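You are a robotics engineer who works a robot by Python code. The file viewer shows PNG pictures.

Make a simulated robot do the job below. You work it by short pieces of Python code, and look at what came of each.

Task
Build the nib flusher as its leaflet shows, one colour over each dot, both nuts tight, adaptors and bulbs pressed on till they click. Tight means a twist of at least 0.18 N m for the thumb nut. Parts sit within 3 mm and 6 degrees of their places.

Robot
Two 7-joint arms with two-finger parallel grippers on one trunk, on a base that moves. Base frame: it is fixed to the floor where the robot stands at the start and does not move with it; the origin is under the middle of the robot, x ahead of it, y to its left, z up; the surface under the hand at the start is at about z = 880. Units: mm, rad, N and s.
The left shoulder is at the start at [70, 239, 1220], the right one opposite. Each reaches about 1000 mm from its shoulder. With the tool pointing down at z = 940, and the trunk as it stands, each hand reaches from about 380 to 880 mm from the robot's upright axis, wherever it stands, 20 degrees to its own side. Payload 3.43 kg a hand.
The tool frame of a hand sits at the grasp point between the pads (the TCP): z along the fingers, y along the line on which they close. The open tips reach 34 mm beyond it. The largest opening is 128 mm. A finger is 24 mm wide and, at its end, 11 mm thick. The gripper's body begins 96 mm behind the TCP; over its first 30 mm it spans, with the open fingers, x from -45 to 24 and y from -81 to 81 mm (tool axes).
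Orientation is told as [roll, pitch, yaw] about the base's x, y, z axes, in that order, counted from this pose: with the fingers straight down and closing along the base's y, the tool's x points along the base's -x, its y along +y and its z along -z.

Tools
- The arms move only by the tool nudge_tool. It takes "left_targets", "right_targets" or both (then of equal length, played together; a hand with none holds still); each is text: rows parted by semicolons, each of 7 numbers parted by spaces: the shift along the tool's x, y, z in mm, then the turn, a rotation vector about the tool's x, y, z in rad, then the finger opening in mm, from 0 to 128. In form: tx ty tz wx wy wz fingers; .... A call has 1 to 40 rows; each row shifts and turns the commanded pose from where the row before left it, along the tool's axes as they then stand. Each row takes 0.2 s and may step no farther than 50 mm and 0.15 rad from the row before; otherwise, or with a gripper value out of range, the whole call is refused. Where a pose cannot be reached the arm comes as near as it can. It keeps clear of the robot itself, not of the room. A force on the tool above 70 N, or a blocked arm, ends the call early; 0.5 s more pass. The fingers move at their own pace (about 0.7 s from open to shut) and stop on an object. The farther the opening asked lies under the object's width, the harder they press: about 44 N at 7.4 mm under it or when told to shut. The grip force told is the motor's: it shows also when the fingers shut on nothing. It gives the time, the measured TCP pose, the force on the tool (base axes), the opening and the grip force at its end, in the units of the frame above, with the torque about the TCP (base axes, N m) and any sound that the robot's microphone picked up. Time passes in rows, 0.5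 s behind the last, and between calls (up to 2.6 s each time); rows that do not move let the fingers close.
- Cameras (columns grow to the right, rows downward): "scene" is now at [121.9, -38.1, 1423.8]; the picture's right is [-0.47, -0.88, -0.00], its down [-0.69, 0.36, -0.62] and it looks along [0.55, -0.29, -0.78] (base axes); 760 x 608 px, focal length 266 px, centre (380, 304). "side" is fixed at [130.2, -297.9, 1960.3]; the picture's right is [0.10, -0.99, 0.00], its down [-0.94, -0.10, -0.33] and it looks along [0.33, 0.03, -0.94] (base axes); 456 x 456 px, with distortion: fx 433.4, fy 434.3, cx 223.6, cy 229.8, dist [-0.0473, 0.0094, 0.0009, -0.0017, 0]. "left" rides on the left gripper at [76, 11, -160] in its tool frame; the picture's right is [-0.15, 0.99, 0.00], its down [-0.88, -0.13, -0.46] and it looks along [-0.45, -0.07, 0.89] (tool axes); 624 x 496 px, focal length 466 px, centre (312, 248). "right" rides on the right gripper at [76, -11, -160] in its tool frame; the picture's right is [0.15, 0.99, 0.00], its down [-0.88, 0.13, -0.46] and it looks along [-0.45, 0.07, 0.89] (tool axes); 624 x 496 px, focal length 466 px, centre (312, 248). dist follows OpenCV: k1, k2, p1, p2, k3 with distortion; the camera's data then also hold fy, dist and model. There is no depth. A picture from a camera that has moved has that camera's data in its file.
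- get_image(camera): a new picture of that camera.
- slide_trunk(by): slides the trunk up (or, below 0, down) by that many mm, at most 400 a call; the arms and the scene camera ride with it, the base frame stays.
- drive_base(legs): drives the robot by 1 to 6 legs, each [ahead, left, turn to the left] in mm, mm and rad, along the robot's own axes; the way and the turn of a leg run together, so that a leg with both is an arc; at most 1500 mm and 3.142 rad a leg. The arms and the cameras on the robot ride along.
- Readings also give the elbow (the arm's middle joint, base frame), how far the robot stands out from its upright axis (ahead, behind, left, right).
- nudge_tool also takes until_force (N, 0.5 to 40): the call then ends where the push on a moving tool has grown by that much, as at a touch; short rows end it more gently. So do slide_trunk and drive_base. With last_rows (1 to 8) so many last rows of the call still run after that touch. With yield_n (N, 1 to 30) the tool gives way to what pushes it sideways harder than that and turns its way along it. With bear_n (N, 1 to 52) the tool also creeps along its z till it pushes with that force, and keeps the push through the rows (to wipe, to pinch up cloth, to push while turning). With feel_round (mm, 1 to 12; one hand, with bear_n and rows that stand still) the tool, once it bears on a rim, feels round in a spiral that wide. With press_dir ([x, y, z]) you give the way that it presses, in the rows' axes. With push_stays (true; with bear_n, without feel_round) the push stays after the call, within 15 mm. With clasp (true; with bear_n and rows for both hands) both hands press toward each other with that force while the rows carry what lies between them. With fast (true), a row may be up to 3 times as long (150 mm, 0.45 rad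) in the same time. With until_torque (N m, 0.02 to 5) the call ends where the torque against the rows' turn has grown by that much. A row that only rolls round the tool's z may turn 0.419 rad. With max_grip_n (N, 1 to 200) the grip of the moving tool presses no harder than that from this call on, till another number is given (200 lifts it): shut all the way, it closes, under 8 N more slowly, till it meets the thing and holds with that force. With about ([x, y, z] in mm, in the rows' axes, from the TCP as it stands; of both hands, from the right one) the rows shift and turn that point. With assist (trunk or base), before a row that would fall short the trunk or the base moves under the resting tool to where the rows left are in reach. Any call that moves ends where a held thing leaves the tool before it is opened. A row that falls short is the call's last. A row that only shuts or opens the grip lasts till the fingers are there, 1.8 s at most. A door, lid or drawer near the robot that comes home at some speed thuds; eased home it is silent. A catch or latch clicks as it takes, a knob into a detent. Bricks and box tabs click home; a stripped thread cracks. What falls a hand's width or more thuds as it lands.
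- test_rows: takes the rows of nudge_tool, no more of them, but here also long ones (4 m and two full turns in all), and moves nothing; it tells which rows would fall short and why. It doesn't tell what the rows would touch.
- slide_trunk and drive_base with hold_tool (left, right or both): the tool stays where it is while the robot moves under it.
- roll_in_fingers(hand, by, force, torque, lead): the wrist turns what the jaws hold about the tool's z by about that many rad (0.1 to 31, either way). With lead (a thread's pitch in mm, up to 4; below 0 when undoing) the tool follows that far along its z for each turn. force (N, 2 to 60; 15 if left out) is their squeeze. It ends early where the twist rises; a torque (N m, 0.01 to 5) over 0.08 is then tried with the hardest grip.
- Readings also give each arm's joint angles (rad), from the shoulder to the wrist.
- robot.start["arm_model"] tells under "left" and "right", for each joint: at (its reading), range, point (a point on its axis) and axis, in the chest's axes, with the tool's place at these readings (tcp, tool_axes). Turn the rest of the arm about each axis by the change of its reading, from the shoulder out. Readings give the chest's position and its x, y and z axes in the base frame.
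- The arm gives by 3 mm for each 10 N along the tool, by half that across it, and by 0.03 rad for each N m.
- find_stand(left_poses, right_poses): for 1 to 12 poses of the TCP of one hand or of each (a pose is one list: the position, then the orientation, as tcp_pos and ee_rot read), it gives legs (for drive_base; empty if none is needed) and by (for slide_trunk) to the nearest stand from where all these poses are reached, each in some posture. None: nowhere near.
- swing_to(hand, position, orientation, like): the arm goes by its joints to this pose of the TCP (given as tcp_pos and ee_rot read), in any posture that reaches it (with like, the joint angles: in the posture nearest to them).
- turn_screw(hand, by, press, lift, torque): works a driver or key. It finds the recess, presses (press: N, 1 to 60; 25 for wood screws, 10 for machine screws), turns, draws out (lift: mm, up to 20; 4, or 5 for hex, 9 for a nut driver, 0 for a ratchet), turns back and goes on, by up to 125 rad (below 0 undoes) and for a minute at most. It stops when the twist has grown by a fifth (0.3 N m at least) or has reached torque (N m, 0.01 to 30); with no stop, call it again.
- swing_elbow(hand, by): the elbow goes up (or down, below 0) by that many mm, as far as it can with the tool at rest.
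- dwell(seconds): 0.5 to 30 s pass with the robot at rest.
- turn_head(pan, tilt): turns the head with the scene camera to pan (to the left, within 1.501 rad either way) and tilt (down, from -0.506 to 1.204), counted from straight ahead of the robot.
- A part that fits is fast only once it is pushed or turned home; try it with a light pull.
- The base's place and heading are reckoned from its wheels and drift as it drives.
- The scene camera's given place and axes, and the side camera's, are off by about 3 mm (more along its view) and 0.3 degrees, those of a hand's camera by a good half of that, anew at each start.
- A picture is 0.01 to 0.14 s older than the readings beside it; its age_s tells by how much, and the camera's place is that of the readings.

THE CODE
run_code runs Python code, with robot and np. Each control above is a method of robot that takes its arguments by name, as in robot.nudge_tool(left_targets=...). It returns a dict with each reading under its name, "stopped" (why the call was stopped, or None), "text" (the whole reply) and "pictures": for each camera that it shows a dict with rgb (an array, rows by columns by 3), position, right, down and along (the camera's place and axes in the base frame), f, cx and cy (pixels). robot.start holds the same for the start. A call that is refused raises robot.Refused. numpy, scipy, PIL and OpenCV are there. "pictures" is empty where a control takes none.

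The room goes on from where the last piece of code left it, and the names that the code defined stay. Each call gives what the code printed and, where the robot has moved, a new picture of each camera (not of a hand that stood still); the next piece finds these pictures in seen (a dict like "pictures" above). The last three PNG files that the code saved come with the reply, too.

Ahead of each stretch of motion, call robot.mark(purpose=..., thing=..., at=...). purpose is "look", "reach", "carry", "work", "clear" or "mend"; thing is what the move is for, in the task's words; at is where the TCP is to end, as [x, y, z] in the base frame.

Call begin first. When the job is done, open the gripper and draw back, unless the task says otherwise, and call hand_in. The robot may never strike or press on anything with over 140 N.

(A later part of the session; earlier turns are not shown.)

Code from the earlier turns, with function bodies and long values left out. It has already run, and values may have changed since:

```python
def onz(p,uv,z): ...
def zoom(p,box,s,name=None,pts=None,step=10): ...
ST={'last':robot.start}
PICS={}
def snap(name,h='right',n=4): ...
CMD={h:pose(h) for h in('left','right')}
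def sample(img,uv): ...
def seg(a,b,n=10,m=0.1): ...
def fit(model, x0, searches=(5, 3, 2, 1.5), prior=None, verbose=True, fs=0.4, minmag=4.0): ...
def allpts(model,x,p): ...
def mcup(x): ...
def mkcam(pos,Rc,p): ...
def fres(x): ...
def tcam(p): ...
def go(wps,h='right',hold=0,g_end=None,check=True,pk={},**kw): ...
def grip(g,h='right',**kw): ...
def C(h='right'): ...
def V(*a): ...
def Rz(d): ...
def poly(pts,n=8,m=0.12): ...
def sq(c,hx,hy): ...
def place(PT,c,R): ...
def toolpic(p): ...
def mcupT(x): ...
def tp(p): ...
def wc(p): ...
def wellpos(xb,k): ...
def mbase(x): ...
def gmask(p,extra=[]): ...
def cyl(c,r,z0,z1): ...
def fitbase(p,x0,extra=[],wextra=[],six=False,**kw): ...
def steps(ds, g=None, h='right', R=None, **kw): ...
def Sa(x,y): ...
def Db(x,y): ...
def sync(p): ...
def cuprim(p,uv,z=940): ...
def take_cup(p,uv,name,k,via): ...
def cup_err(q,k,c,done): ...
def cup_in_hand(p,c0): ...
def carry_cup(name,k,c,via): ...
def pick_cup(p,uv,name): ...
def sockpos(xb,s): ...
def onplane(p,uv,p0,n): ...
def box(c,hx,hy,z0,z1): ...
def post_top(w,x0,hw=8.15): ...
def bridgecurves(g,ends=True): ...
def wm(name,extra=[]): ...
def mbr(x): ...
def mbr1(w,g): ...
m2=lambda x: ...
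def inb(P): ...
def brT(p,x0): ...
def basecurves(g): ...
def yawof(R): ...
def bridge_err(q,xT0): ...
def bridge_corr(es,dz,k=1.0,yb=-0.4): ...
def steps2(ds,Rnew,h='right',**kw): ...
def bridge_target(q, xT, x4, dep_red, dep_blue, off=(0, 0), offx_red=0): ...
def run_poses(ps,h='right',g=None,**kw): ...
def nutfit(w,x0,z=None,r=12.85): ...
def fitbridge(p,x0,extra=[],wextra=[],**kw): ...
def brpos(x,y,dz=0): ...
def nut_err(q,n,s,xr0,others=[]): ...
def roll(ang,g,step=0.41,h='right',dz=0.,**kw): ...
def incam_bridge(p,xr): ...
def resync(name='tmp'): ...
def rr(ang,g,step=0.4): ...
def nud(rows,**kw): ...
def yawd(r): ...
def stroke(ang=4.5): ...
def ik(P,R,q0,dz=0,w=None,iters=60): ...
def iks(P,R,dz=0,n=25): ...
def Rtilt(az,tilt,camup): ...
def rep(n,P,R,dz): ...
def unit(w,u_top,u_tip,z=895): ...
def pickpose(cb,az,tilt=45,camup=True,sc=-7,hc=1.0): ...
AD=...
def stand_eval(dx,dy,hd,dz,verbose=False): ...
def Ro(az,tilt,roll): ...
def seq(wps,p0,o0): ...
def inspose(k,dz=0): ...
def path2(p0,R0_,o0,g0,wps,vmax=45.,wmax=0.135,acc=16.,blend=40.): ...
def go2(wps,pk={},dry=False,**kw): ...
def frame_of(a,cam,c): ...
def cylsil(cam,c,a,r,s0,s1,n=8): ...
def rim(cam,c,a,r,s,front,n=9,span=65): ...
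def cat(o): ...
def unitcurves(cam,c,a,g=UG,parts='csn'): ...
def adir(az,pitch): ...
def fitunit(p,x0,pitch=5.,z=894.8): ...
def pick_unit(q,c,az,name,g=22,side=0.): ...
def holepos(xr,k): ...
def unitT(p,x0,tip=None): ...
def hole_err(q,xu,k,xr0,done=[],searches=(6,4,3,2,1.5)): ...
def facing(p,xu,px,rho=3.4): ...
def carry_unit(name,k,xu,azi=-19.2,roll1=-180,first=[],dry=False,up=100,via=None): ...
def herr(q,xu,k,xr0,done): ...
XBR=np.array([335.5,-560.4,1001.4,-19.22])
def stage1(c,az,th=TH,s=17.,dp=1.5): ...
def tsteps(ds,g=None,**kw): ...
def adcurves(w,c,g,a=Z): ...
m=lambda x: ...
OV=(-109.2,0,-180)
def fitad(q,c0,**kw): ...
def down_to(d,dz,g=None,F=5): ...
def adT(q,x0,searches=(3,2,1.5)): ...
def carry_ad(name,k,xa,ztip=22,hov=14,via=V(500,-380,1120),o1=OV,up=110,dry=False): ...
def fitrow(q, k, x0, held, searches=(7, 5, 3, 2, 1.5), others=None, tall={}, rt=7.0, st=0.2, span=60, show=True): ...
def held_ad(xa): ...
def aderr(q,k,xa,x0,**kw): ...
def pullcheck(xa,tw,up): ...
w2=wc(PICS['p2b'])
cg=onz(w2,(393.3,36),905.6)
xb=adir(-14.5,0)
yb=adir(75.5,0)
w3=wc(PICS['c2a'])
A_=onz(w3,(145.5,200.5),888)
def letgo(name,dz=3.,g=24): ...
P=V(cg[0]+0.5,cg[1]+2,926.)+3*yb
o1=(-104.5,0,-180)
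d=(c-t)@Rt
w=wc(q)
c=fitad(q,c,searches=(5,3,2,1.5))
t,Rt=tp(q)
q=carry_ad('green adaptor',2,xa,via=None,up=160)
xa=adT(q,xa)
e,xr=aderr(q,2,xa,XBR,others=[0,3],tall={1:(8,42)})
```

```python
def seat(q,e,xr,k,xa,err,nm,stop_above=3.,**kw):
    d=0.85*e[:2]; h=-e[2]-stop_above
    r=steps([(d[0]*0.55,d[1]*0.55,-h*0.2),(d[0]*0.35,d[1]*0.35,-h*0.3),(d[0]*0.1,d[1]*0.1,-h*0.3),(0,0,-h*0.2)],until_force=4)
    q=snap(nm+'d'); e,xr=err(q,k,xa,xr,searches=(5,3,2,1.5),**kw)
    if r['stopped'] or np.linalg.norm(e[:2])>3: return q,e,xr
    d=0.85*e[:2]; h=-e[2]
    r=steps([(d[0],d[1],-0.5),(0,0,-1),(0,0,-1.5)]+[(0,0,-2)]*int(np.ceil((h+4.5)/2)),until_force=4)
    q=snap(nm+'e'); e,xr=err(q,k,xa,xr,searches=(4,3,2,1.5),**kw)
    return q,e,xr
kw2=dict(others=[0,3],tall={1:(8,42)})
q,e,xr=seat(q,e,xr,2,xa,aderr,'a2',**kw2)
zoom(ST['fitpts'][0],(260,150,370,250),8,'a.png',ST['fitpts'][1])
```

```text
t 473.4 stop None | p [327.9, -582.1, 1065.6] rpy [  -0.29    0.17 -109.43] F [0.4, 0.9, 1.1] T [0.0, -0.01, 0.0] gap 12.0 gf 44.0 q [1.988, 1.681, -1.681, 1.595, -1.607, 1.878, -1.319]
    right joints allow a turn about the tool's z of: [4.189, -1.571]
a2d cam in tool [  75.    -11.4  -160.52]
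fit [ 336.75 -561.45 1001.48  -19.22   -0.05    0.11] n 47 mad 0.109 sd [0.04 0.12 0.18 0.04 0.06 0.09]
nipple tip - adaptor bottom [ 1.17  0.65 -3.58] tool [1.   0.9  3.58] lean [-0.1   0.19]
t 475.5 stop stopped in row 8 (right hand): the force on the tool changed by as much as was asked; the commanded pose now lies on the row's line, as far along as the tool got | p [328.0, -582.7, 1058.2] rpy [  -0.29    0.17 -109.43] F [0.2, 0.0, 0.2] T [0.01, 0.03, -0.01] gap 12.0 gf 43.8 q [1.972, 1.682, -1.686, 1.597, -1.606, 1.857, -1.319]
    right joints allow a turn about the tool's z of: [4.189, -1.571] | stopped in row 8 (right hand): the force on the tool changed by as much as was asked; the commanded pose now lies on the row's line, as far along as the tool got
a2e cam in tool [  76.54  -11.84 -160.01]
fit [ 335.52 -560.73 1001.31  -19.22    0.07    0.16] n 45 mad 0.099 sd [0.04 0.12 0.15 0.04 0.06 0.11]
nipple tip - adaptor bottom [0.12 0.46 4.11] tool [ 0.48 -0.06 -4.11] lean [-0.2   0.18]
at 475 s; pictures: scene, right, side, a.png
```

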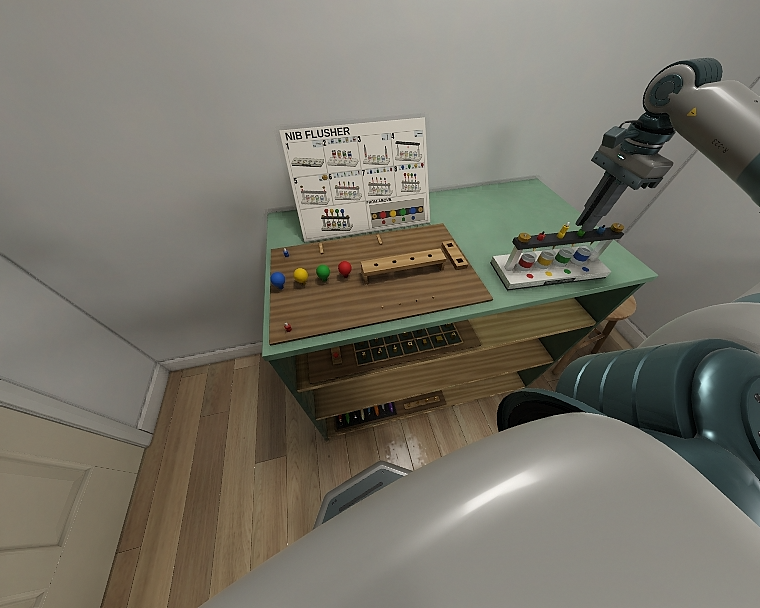

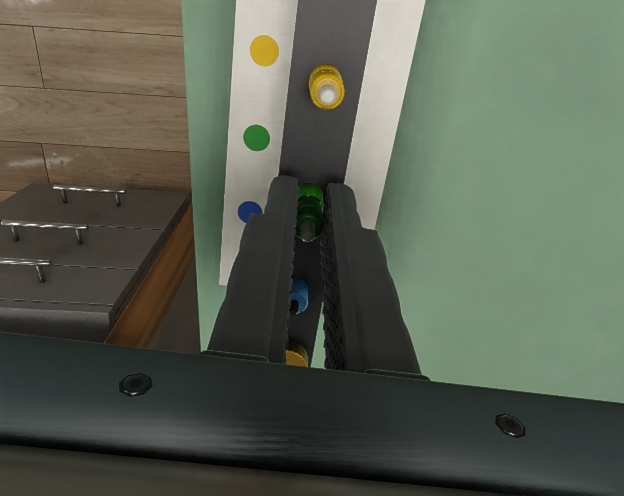

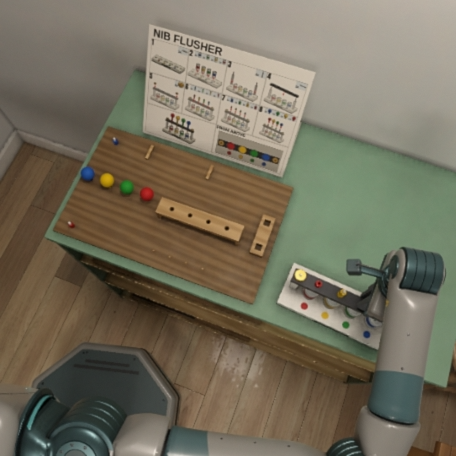

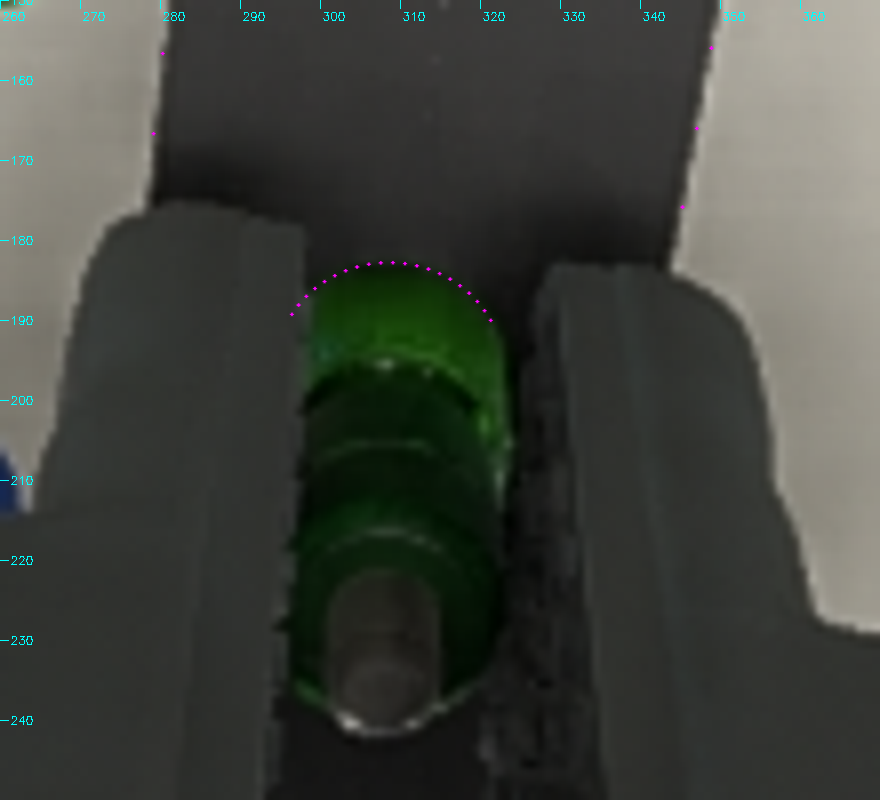

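```python
def press(name,n=8,F=25,dz=1.5):
    robot.mark(purpose='work',thing=name,at=(C()-V(0,0,4.3)).tolist())
    r=steps([(0,0,-dz)]*n,until_force=F); heard=[l for l in r['text'].split('\n') if l.startswith('heard')]
    return r,heard
r,heard=press('green adaptor')
q=snap('a2f'); e,xr=aderr(q,2,xa,xr,searches=(4,3,2,1.5),**kw2); zoom(q,(260,150,370,250),6,'a.png')
if heard:
    r=pullcheck(xa,4,tp(q)[0][2]-CMD['right'][0][2]+3)
    q=snap('a2g'); zoom(q,(260,150,370,250),6,'b.png')
```

```text
t 477.4 stop None | p [329.2, -581.9, 1052.9] rpy [   0.06   -0.11 -109.43] F [-1.5, -1.8, 11.7] T [-0.13, 0.07, 0.0] gap 12.0 gf 44.6 q [1.958, 1.684, -1.693, 1.602, -1.609, 1.836, -1.316]
    right joints allow a turn about the tool's z of: [4.189, -1.571] | heard: snap
a2f cam in tool [  76.19  -10.82 -159.76]
fit [ 336.73 -561.03 1001.14  -19.1     0.26    0.64] n 42 mad 0.097 sd [0.04 0.15 0.15 0.05 0.08 0.14]
nipple tip - adaptor bottom [-0.08  0.43  9.55] tool [ 0.36 -0.24 -9.56] lean [-0.12 -0.11]
t 478.6 stop None | p [328.2, -582.9, 1056.0] rpy [  -0.29   -0.17 -105.83] F [0.3, 0.8, 0.1] T [0.0, 0.01, 0.03] gap 12.0 gf 44.3 q [1.955, 1.684, -1.679, 1.602, -1.606, 1.847, -1.379]
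    right joints allow a turn about the tool's z of: [4.363, -1.571]
a2g cam in tool [  76.12  -10.35 -159.08]
at 479 s; pictures: scene, right, side, a.png, b.png
```

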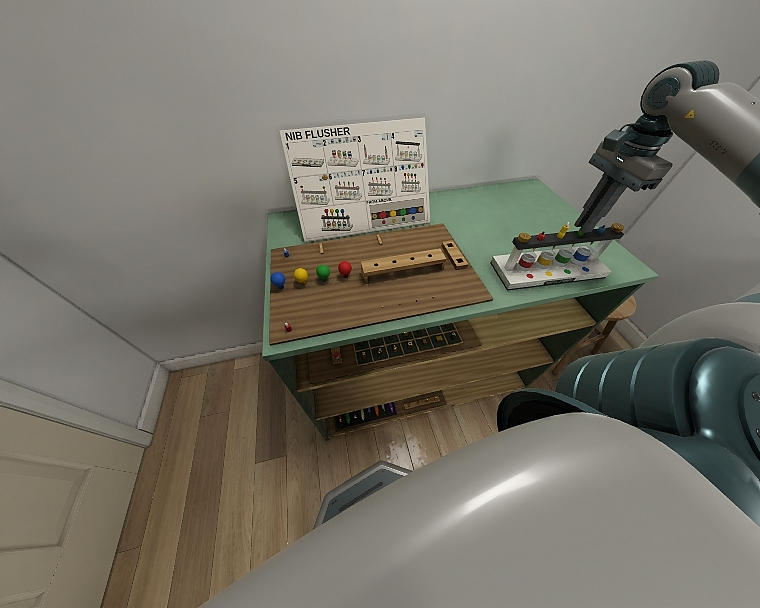

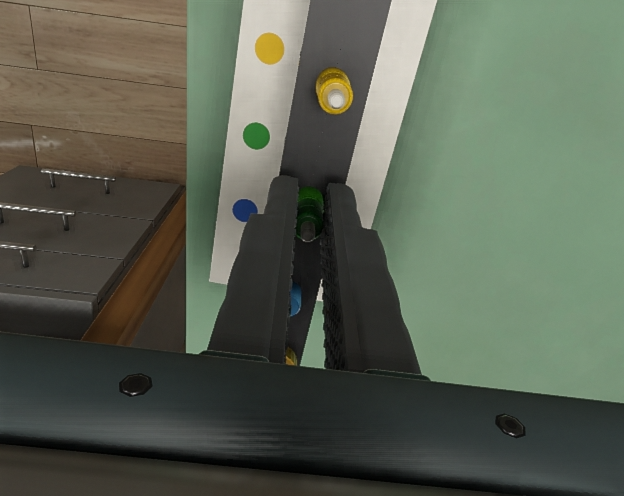

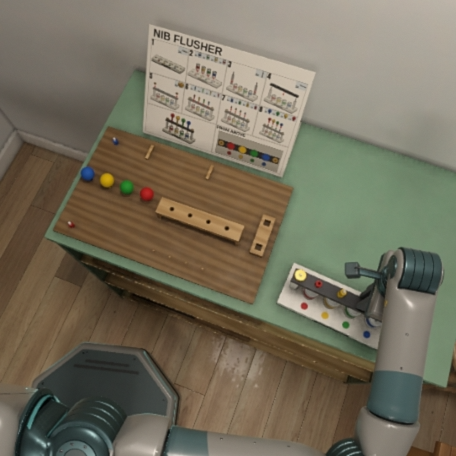

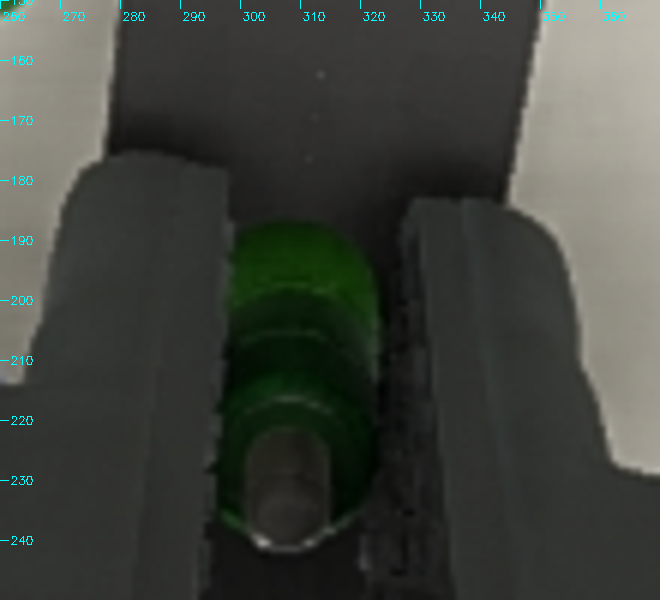

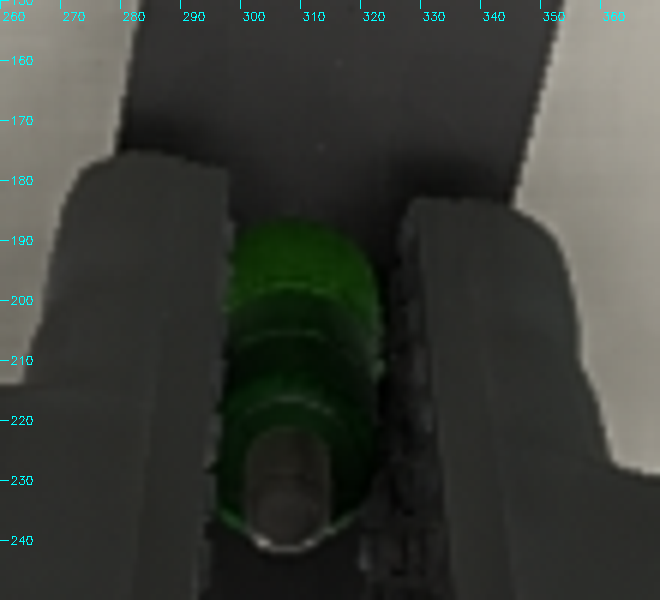

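```python
r=letgo('green adaptor',3.0)
q=snap('a2h'); sync(q); ST['o']=(-109.2+4,0,-180)
P=V(*AD['blue'][:2],926.)
robot.mark(purpose='reach',thing='blue adaptor',at=P.tolist())
go2([(C()+V(0,0,75),ST['o'],24),(V(520,-290,1110),OV,24),(P+V(0,0,95),OV,24),(P+V(0,0,36),OV,24)],pk=dict(acc=13))
q=snap('a3a')
c=fitad(q,AD['blue'],searches=(9,7,5,3,2,1.5)); t,Rt=tp(q); print((c-t)@Rt)
zoom(ST['fitpts'][0],(260,140,370,240),8,'a.png',ST['fitpts'][1])
```

```text
t 479.7 stop None | p [331.1, -581.7, 1052.3] rpy [  -0.34   -0.06 -105.31] F [-0.8, 0.0, 0.0] T [-0.03, 0.02, -0.04] gap 24.1 gf 0.1 q [1.95, 1.682, -1.684, 1.6, -1.606, 1.84, -1.391]
    right joints allow a turn about the tool's z of: [4.363, -1.571]
a2h cam in tool [  74.26  -13.15 -160.5 ]
24 rows; every row is in reach
t 485.7 stop None | p [738.4, 74.6, 963.0] rpy [  -0.29   -0.29 -109.38] F [0.4, -0.8, 0.6] T [0.0, -0.01, 0.0] gap 24.1 gf 0.1 q [1.581, 0.112, -1.679, 0.775, -1.489, 1.504, -0.572]
    right joints allow a turn about the tool's z of: [3.665, -2.269]
a3a cam in tool [  75.2   -10.78 -159.43]
fit [737.4   74.07] n 48 mad 0.308 sd [0.08 0.08]
[-0.6  -1.7  73.97]
at 486 s; pictures: scene, right, side, a.png
```

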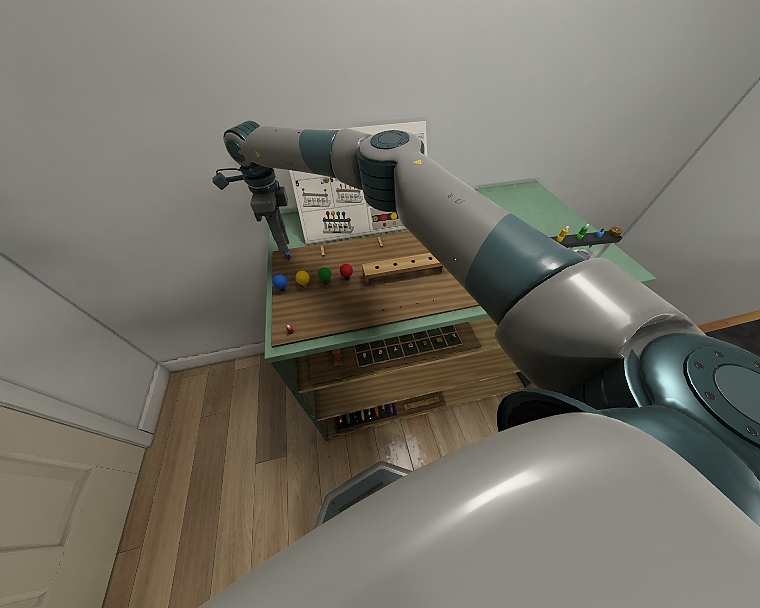

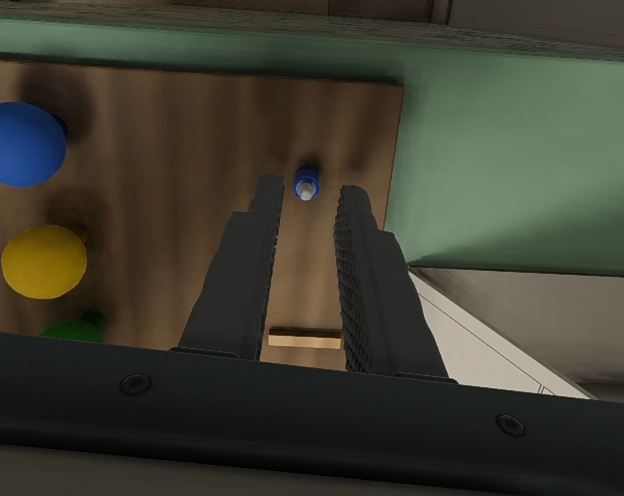

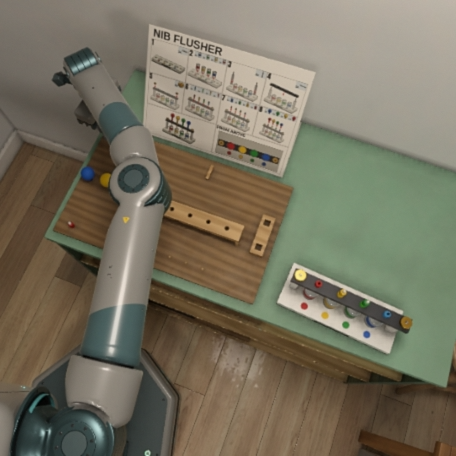

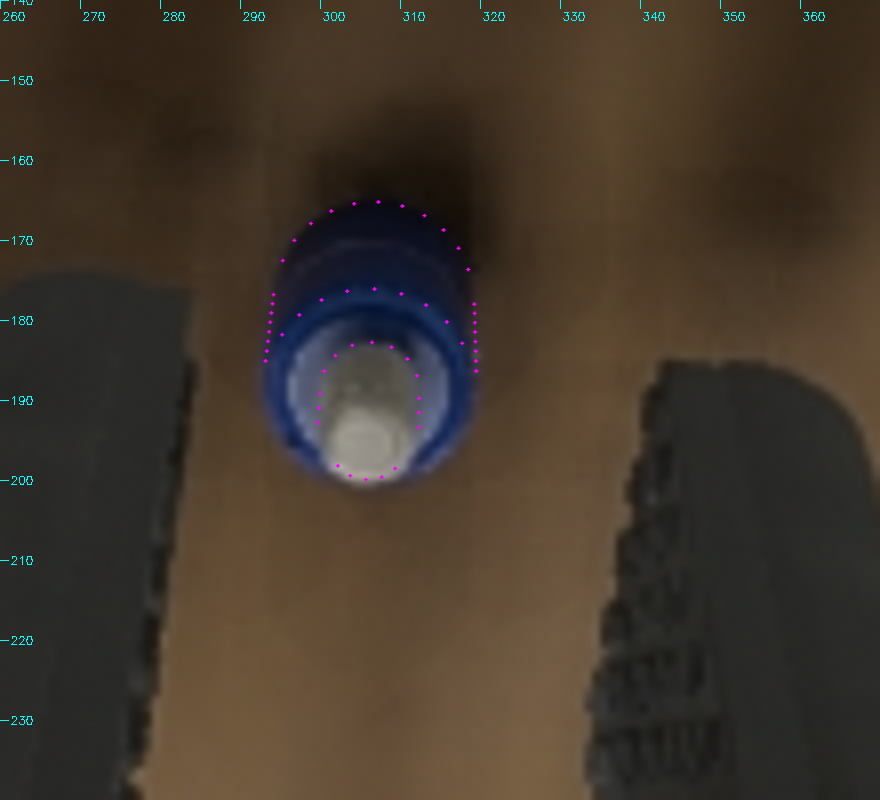

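```python
def take_ad(q,c,nm):
    t,Rt=tp(q); d=(c-t)@Rt
    r=down_to(d,d[2]-38,g=24)
    q=snap(nm+'b'); c=fitad(q,c,searches=(6,4,3,2,1.5)); t,Rt=tp(q); xa=(c-t)@Rt; print(xa)
    zoom(ST['fitpts'][0],(260,150,370,250),5,'c.png',ST['fitpts'][1])
    if r['stopped'] or abs(xa[1])>1.8 or abs(xa[0])>4: raise RuntimeError('look')
    r=grip(0,max_grip_n=40); q=snap(nm+'c'); xa=adT(q,V(xa[0],0,xa[2])); sync(q); return xa
xa=take_ad(q,c,'a3')
q=carry_ad('blue adaptor',3,xa,via=V(500,-330,1122),up=120)
xa=adT(q,xa)
zoom(toolpic(q),(260,150,370,250),8,'b.png',ST['upts'])
kw3=dict(others=[],tall={2:(8,42)})
e,xr=aderr(q,3,xa,XBR,**kw3)
zoom(ST['fitpts'][0],(230,20,420,310),4,'a.png',ST['fitpts'][1])
```

```text
t 487.9 stop None | p [738.5, 75.2, 927.0] rpy [  -0.29   -0.29 -109.49] F [-0.4, 0.2, -0.6] T [0.0, 0.02, -0.01] gap 24.1 gf 0.1 q [1.534, 0.103, -1.689, 0.759, -1.506, 1.461, -0.578]
    right joints allow a turn about the tool's z of: [3.491, -2.269]
a3b cam in tool [  74.71  -10.45 -159.93]
fit [738.44  72.44] n 38 mad 0.301 sd [0.06 0.11]
[-1.79 -0.88 38.57]
t 488.4 stop None | p [738.0, 75.0, 926.8] rpy [  -0.06    0.29 -109.32] F [-1.1, 0.2, 1.1] T [-0.01, 0.01, 0.03] gap 11.7 gf 44.0 q [1.532, 0.11, -1.688, 0.771, -1.506, 1.454, -0.572]
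    right joints allow a turn about the tool's z of: [3.491, -2.269]
a3c cam in tool [  76.06  -11.29 -161.01]
fit [-1.98  0.2 ] n 28 mad 0.373 sd [0.13 0.12]
26 rows; every row is in reach
t 494.9 stop None | p [307.0, -632.8, 1077.5] rpy [  -0.23    0.06 -109.38] F [0.2, 0.1, 0.5] T [-0.02, 0.0, 0.0] gap 11.6 gf 43.8 q [1.934, 1.689, -1.604, 1.452, -1.656, 1.892, -1.484]
    right joints allow a turn about the tool's z of: [4.363, -1.396]
blue adaptor_h cam in tool [  73.9   -10.99 -159.38]
fit [-1.58 -0.07] n 31 mad 0.222 sd [0.08 0.05]
fit [ 336.1  -562.12 1001.27  -19.19   -0.      0.  ] n 46 mad 0.094 sd [0.04 0.09 0.17 0.04 0.06 0.07]
nipple tip - adaptor bottom [  2.88  -2.65 -14.7 ] tool [-1.57  3.65 14.68] lean [-0.19  0.16]
at 495 s; pictures: scene, right, side, c.png, b.png, a.png
```

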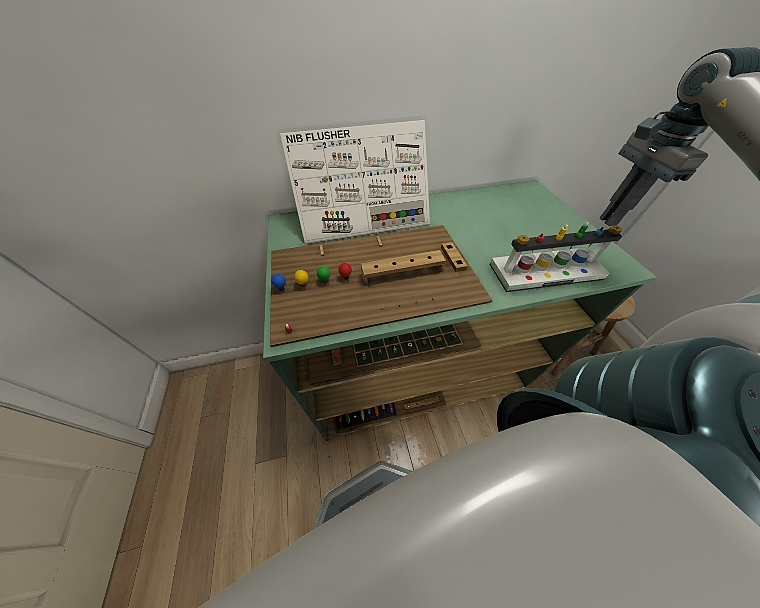

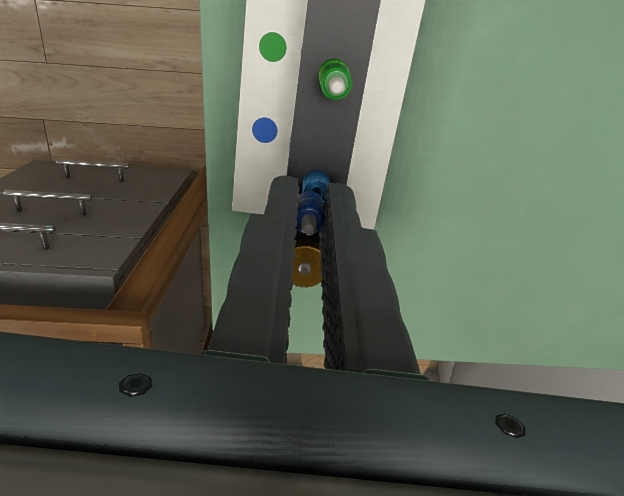

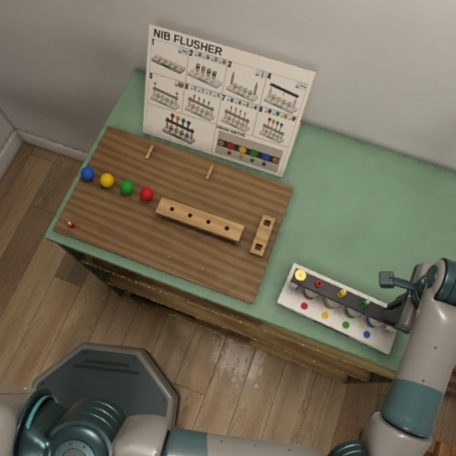

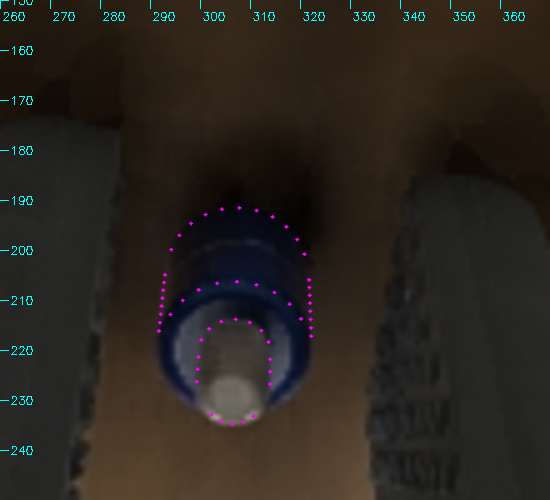

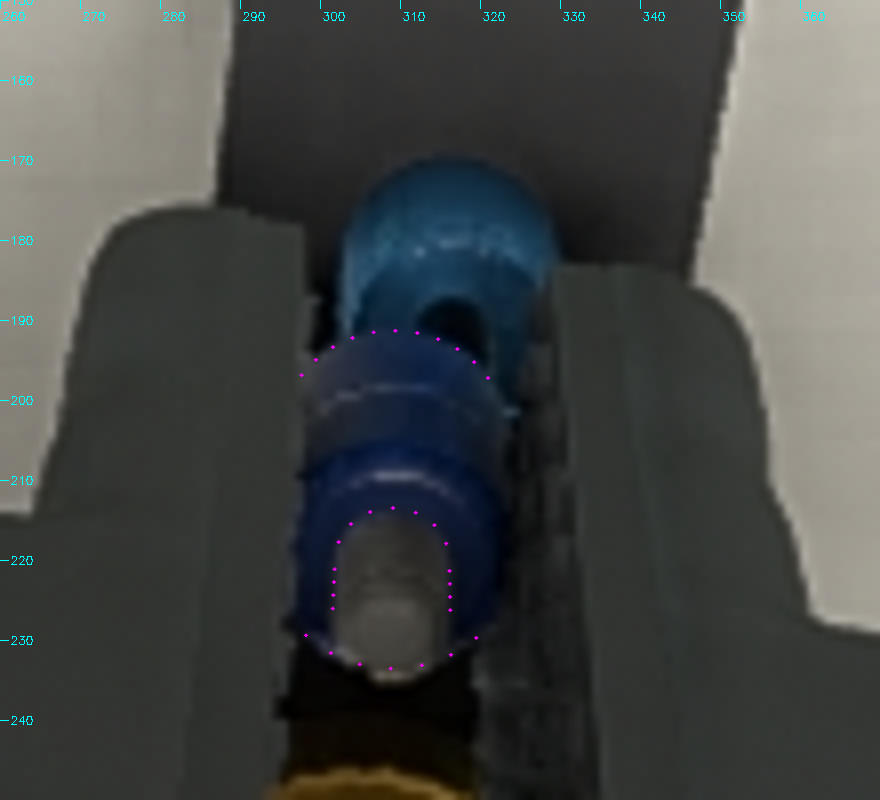

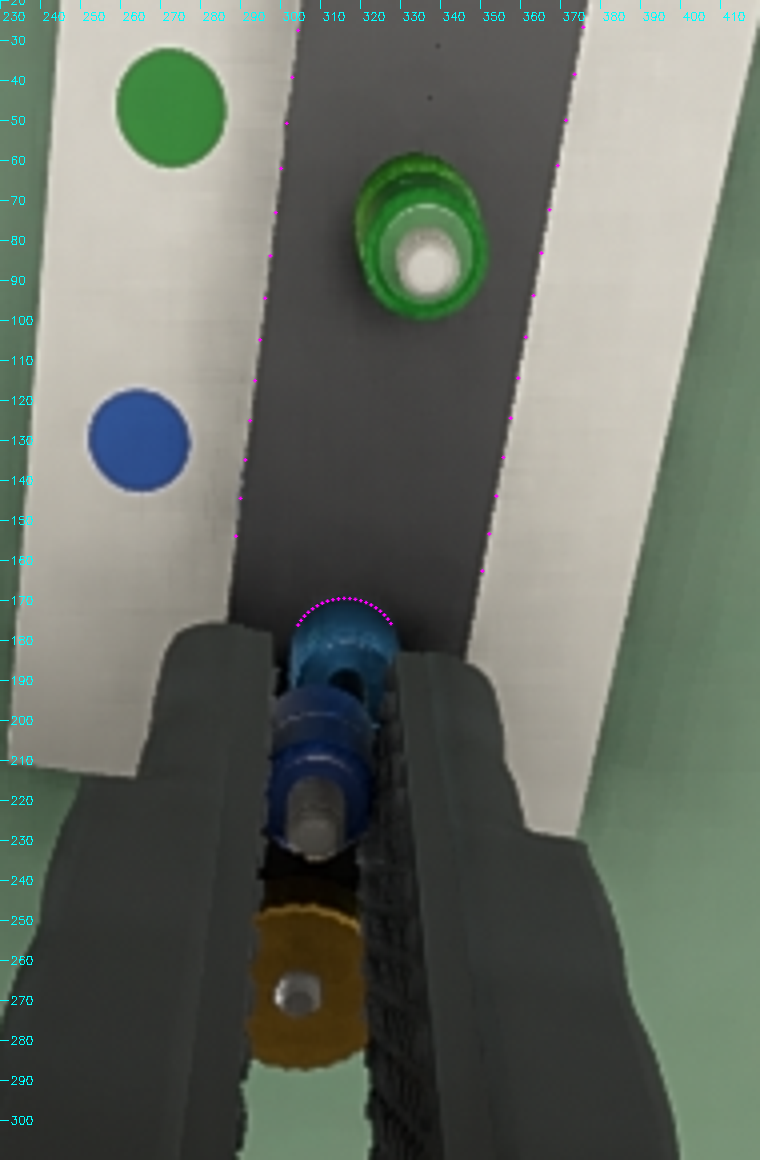

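```python
xa=xa+V(0.4,0,0); e=e-tp(q)[1]@V(0.4,0,0)
q,e,xr=seat(q,e,xr,3,xa,aderr,'a3',**kw3)
zoom(ST['fitpts'][0],(260,150,370,250),8,'a.png',ST['fitpts'][1])
```

```text
t 496.1 stop None | p [310.5, -635.8, 1064.1] rpy [  -0.23    0.06 -109.38] F [0.1, -0.1, -0.4] T [-0.03, -0.01, 0.04] gap 11.6 gf 44.2 q [1.913, 1.689, -1.621, 1.442, -1.649, 1.854, -1.491]
    right joints allow a turn about the tool's z of: [4.363, -1.396]
a3d cam in tool [  75.72  -11.85 -160.48]
fit [ 336.34 -560.43 1001.46  -19.2    -0.13    0.03] n 43 mad 0.135 sd [0.06 0.14 0.23 0.06 0.1  0.1 ]
nipple tip - adaptor bottom [-0.42 -0.18 -2.26] tool [-0.31 -0.33  2.26] lean [-0.2   0.12]
t 497.8 stop stopped in row 6 (right hand): the force on the tool changed by as much as was asked; the commanded pose now lies on the row's line, as far along as the tool got | p [308.9, -634.3, 1060.0] rpy [  -0.23    0.06 -109.38] F [-0.1, -0.6, -0.2] T [0.01, -0.05, 0.01] gap 11.6 gf 44.2 q [1.904, 1.695, -1.623, 1.449, -1.646, 1.841, -1.487]
    right joints allow a turn about the tool's z of: [4.363, -1.396] | stopped in row 6 (right hand): the force on the tool changed by as much as was asked; the commanded pose now lies on the row's line, as far along as the tool got
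a3e cam in tool [  74.12  -10.97 -160.18]
fit [ 335.84 -561.32 1001.36  -19.16   -0.74    0.02] n 42 mad 0.109 sd [0.04 0.11 0.17 0.05 0.13 0.08]
nipple tip - adaptor bottom [-0.19 -0.84  2.05] tool [-0.85  0.09 -2.05] lean [-0.19  0.13]
at 498 s; pictures: scene, right, side, a.png
```

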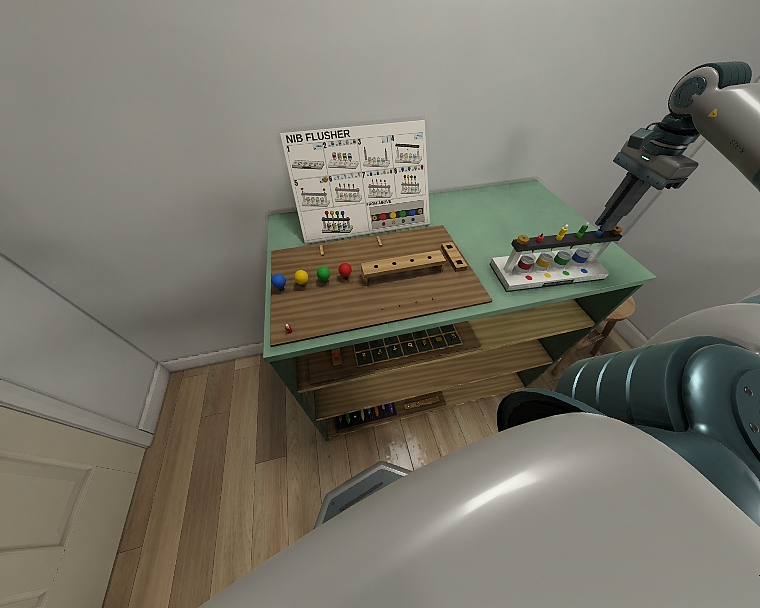

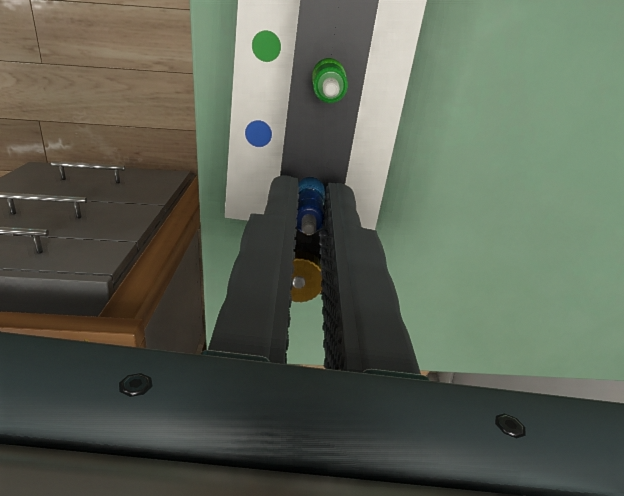

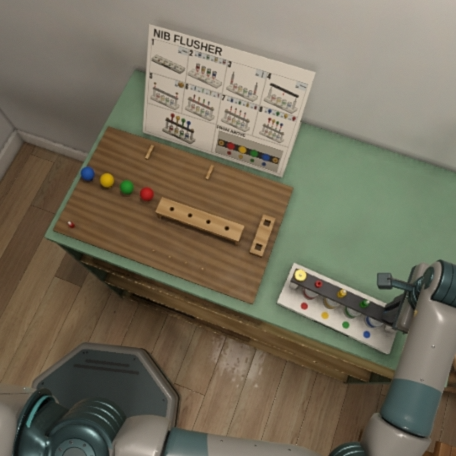

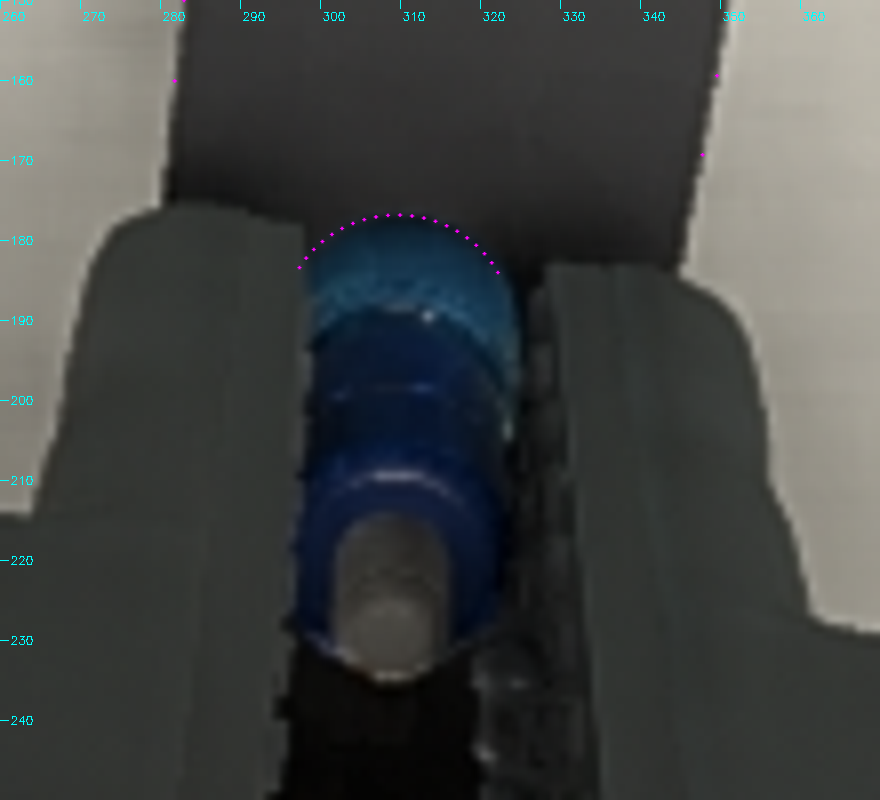

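```python
r=tsteps([(-0.8,0.7,0),(0,0,1),(0,0,1.5),(0,0,1.5),(0,0,1.5),(0,0,1.5)],until_force=5)
q=snap('a3e2'); e,xr=aderr(q,3,xa,xr,searches=(4,3,2,1.5),**kw3)
zoom(ST['fitpts'][0],(260,150,370,250),8,'a.png',ST['fitpts'][1])
```

```text
t 499.3 stop stopped in row 5 (right hand): the force on the tool changed by as much as was asked; the commanded pose now lies on the row's line, as far along as the tool got | p [310.4, -636.0, 1059.4] rpy [  -0.23    0.06 -109.38] F [-0.1, -0.7, 0.4] T [0.0, -0.01, -0.01] gap 11.6 gf 44.3 q [1.897, 1.693, -1.621, 1.445, -1.646, 1.838, -1.491]
    right joints allow a turn about the tool's z of: [4.363, -1.396] | stopped in row 5 (right hand): the force on the tool changed by as much as was asked; the commanded pose now lies on the row's line, as far along as the tool got
a3e2 cam in tool [  76.26  -12.14 -159.98]
fit [ 336.25 -559.69 1001.29  -19.22   -0.65    0.02] n 43 mad 0.091 sd [0.04 0.11 0.15 0.04 0.12 0.08]
nipple tip - adaptor bottom [-0.55 -0.16  2.87] tool [-0.32 -0.48 -2.86] lean [-0.27  0.21]
at 499 s; pictures: scene, side, a.png
```

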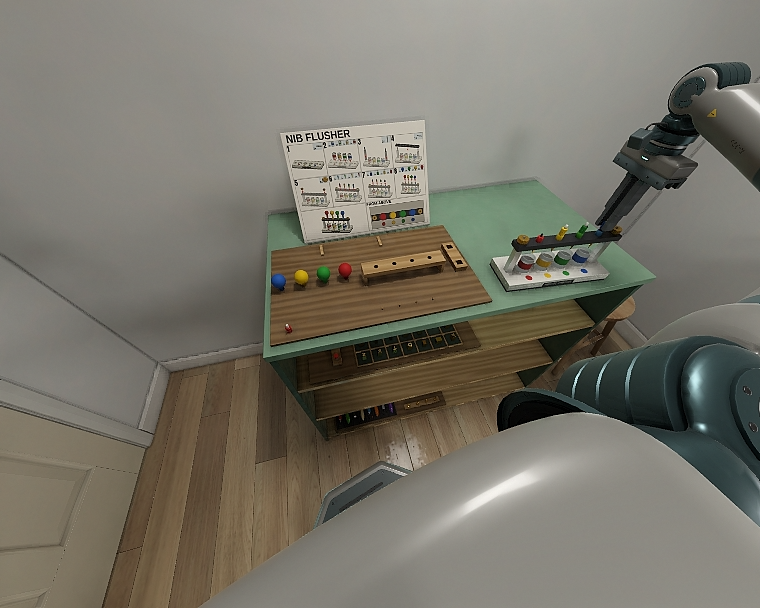

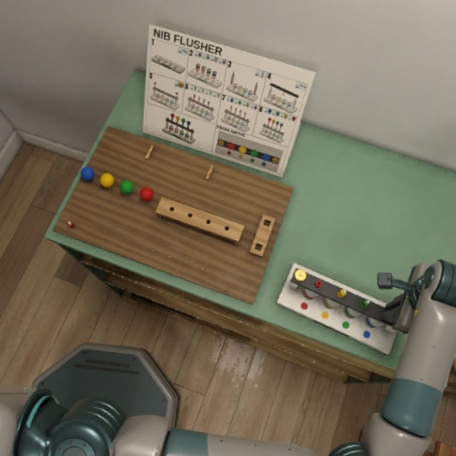

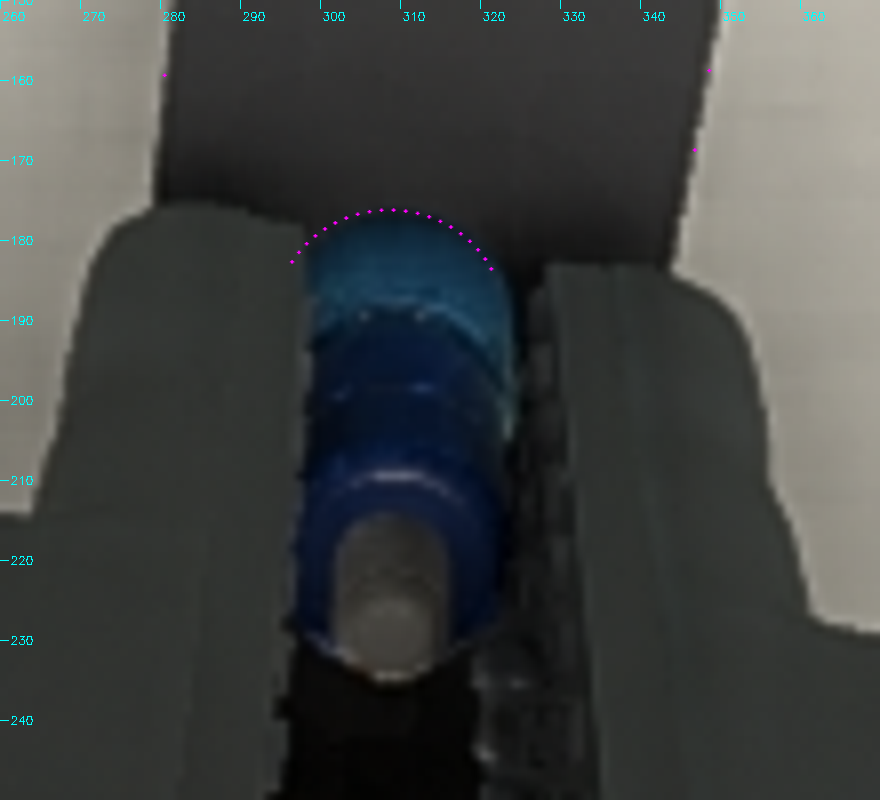

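```python
r,heard=press('blue adaptor')
q=snap('a3f'); e,xr=aderr(q,3,xa,xr,searches=(4,3,2,1.5),**kw3); zoom(q,(260,150,370,250),6,'a.png')
if heard:
    r=pullcheck(xa,-10,tp(q)[0][2]-CMD['right'][0][2]+3)
    q=snap('a3g'); zoom(q,(260,150,370,250),6,'b.png')
```

```text
t 501.3 stop None | p [309.2, -635.0, 1053.9] rpy [   0.23   -0.23 -109.38] F [0.1, -2.9, 14.2] T [-0.15, 0.0, 0.0] gap 11.6 gf 44.4 q [1.883, 1.698, -1.627, 1.45, -1.646, 1.815, -1.489]
    right joints allow a turn about the tool's z of: [4.363, -1.396] | heard: snap
a3f cam in tool [  74.71   -9.96 -159.34]
fit [ 336.87 -561.97 1000.49  -19.17   -0.13    0.03] n 42 mad 0.072 sd [0.04 0.11 0.19 0.04 0.08 0.08]
nipple tip - adaptor bottom [-0.12 -0.45  7.99] tool [-0.51  0.07 -7.99] lean [ 0.11 -0.36]
t 502.6 stop None | p [308.7, -636.3, 1056.9] rpy [  -0.23    0.06 -119.52] F [-0.5, -0.9, -1.0] T [0.01, -0.03, 0.0] gap 11.6 gf 44.0 q [1.874, 1.696, -1.607, 1.447, -1.641, 1.829, -1.316]
    right joints allow a turn about the tool's z of: [4.189, -1.571]
a3g cam in tool [  76.06  -11.09 -159.68]
at 503 s; pictures: scene, right, side, a.png, b.png
```

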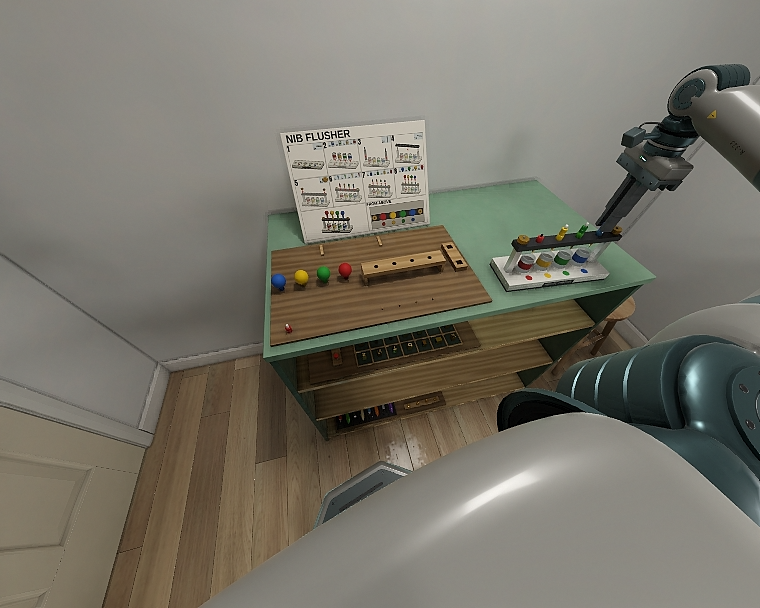

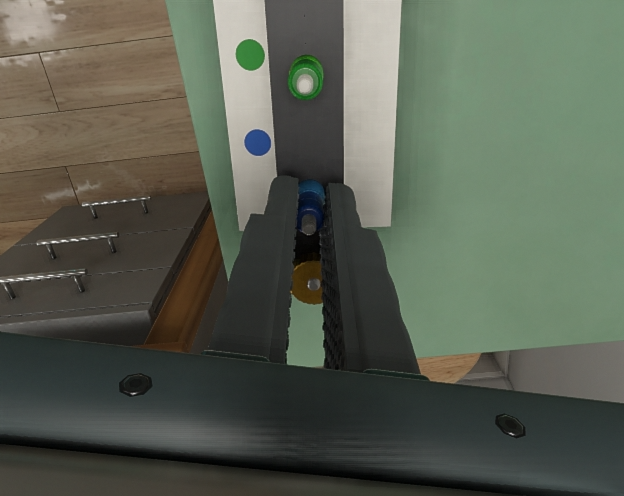

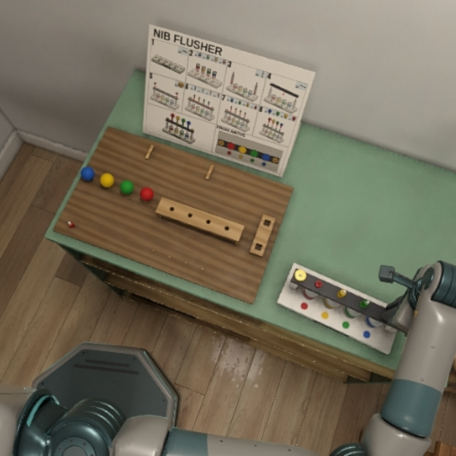

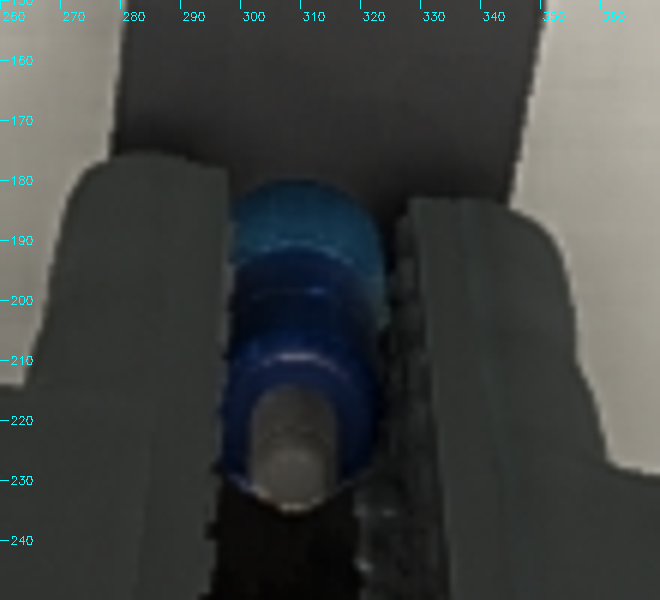

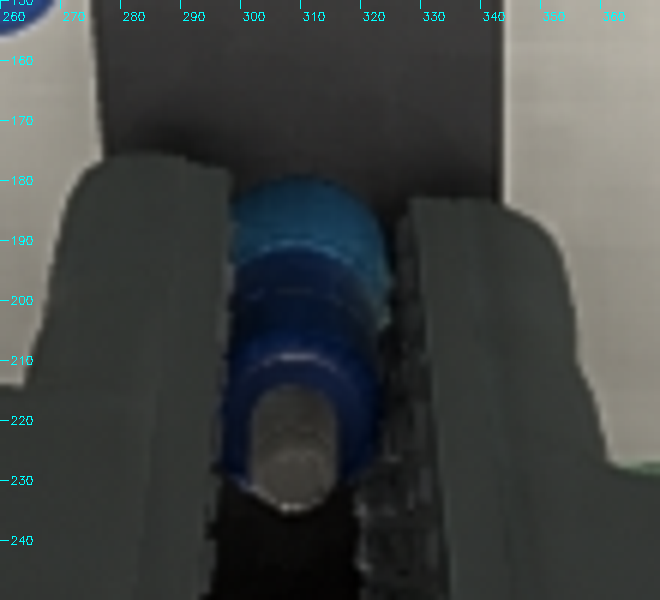

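```python
r=letgo('blue adaptor',3.0)
q=snap('a3h'); sync(q); ST['o']=(-109.2-10,0,-180)
P=V(*AD['red'][:2],926.)
robot.mark(purpose='reach',thing='red adaptor',at=P.tolist())
go2([(C()+V(0,0,75),ST['o'],24),(V(500,-280,1110),OV,24),(P+V(0,0,95),OV,24),(P+V(0,0,36),OV,24)],pk=dict(acc=13,blend=60))
q=snap('a4a')
c=fitad(q,AD['red'],searches=(9,7,5,3,2,1.5)); t,Rt=tp(q); print((c-t)@Rt)
zoom(ST['fitpts'][0],(260,140,370,240),8,'a.png',ST['fitpts'][1])
```

```text
t 503.8 stop None | p [308.3, -634.2, 1055.1] rpy [  -0.34   -0.06 -119.52] F [-0.1, -0.1, -1.1] T [0.0, -0.02, -0.01] gap 24.9 gf 0.0 q [1.869, 1.698, -1.611, 1.449, -1.639, 1.822, -1.312]
    right joints allow a turn about the tool's z of: [4.189, -1.571]
a3h cam in tool [  74.35   -9.82 -159.22]
25 rows; every row is in reach
t 510.1 stop None | p [481.9, 136.9, 963.0] rpy [  -0.4     0.23 -109.78] F [-0.8, 0.6, -0.1] T [-0.01, 0.0, -0.02] gap 24.9 gf 0.0 q [1.625, 0.326, -1.689, 1.871, -1.55, 1.452, 0.312]
    right joints allow a turn about the tool's z of: [2.618, -3.316]
a4a cam in tool [  76.95  -11.45 -160.32]
fit [476.8  139.77] n 25 mad 0.561 sd [0.19 0.34]
[-0.39 -6.29 75.17]
at 510 s; pictures: scene, right, side, a.png
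```

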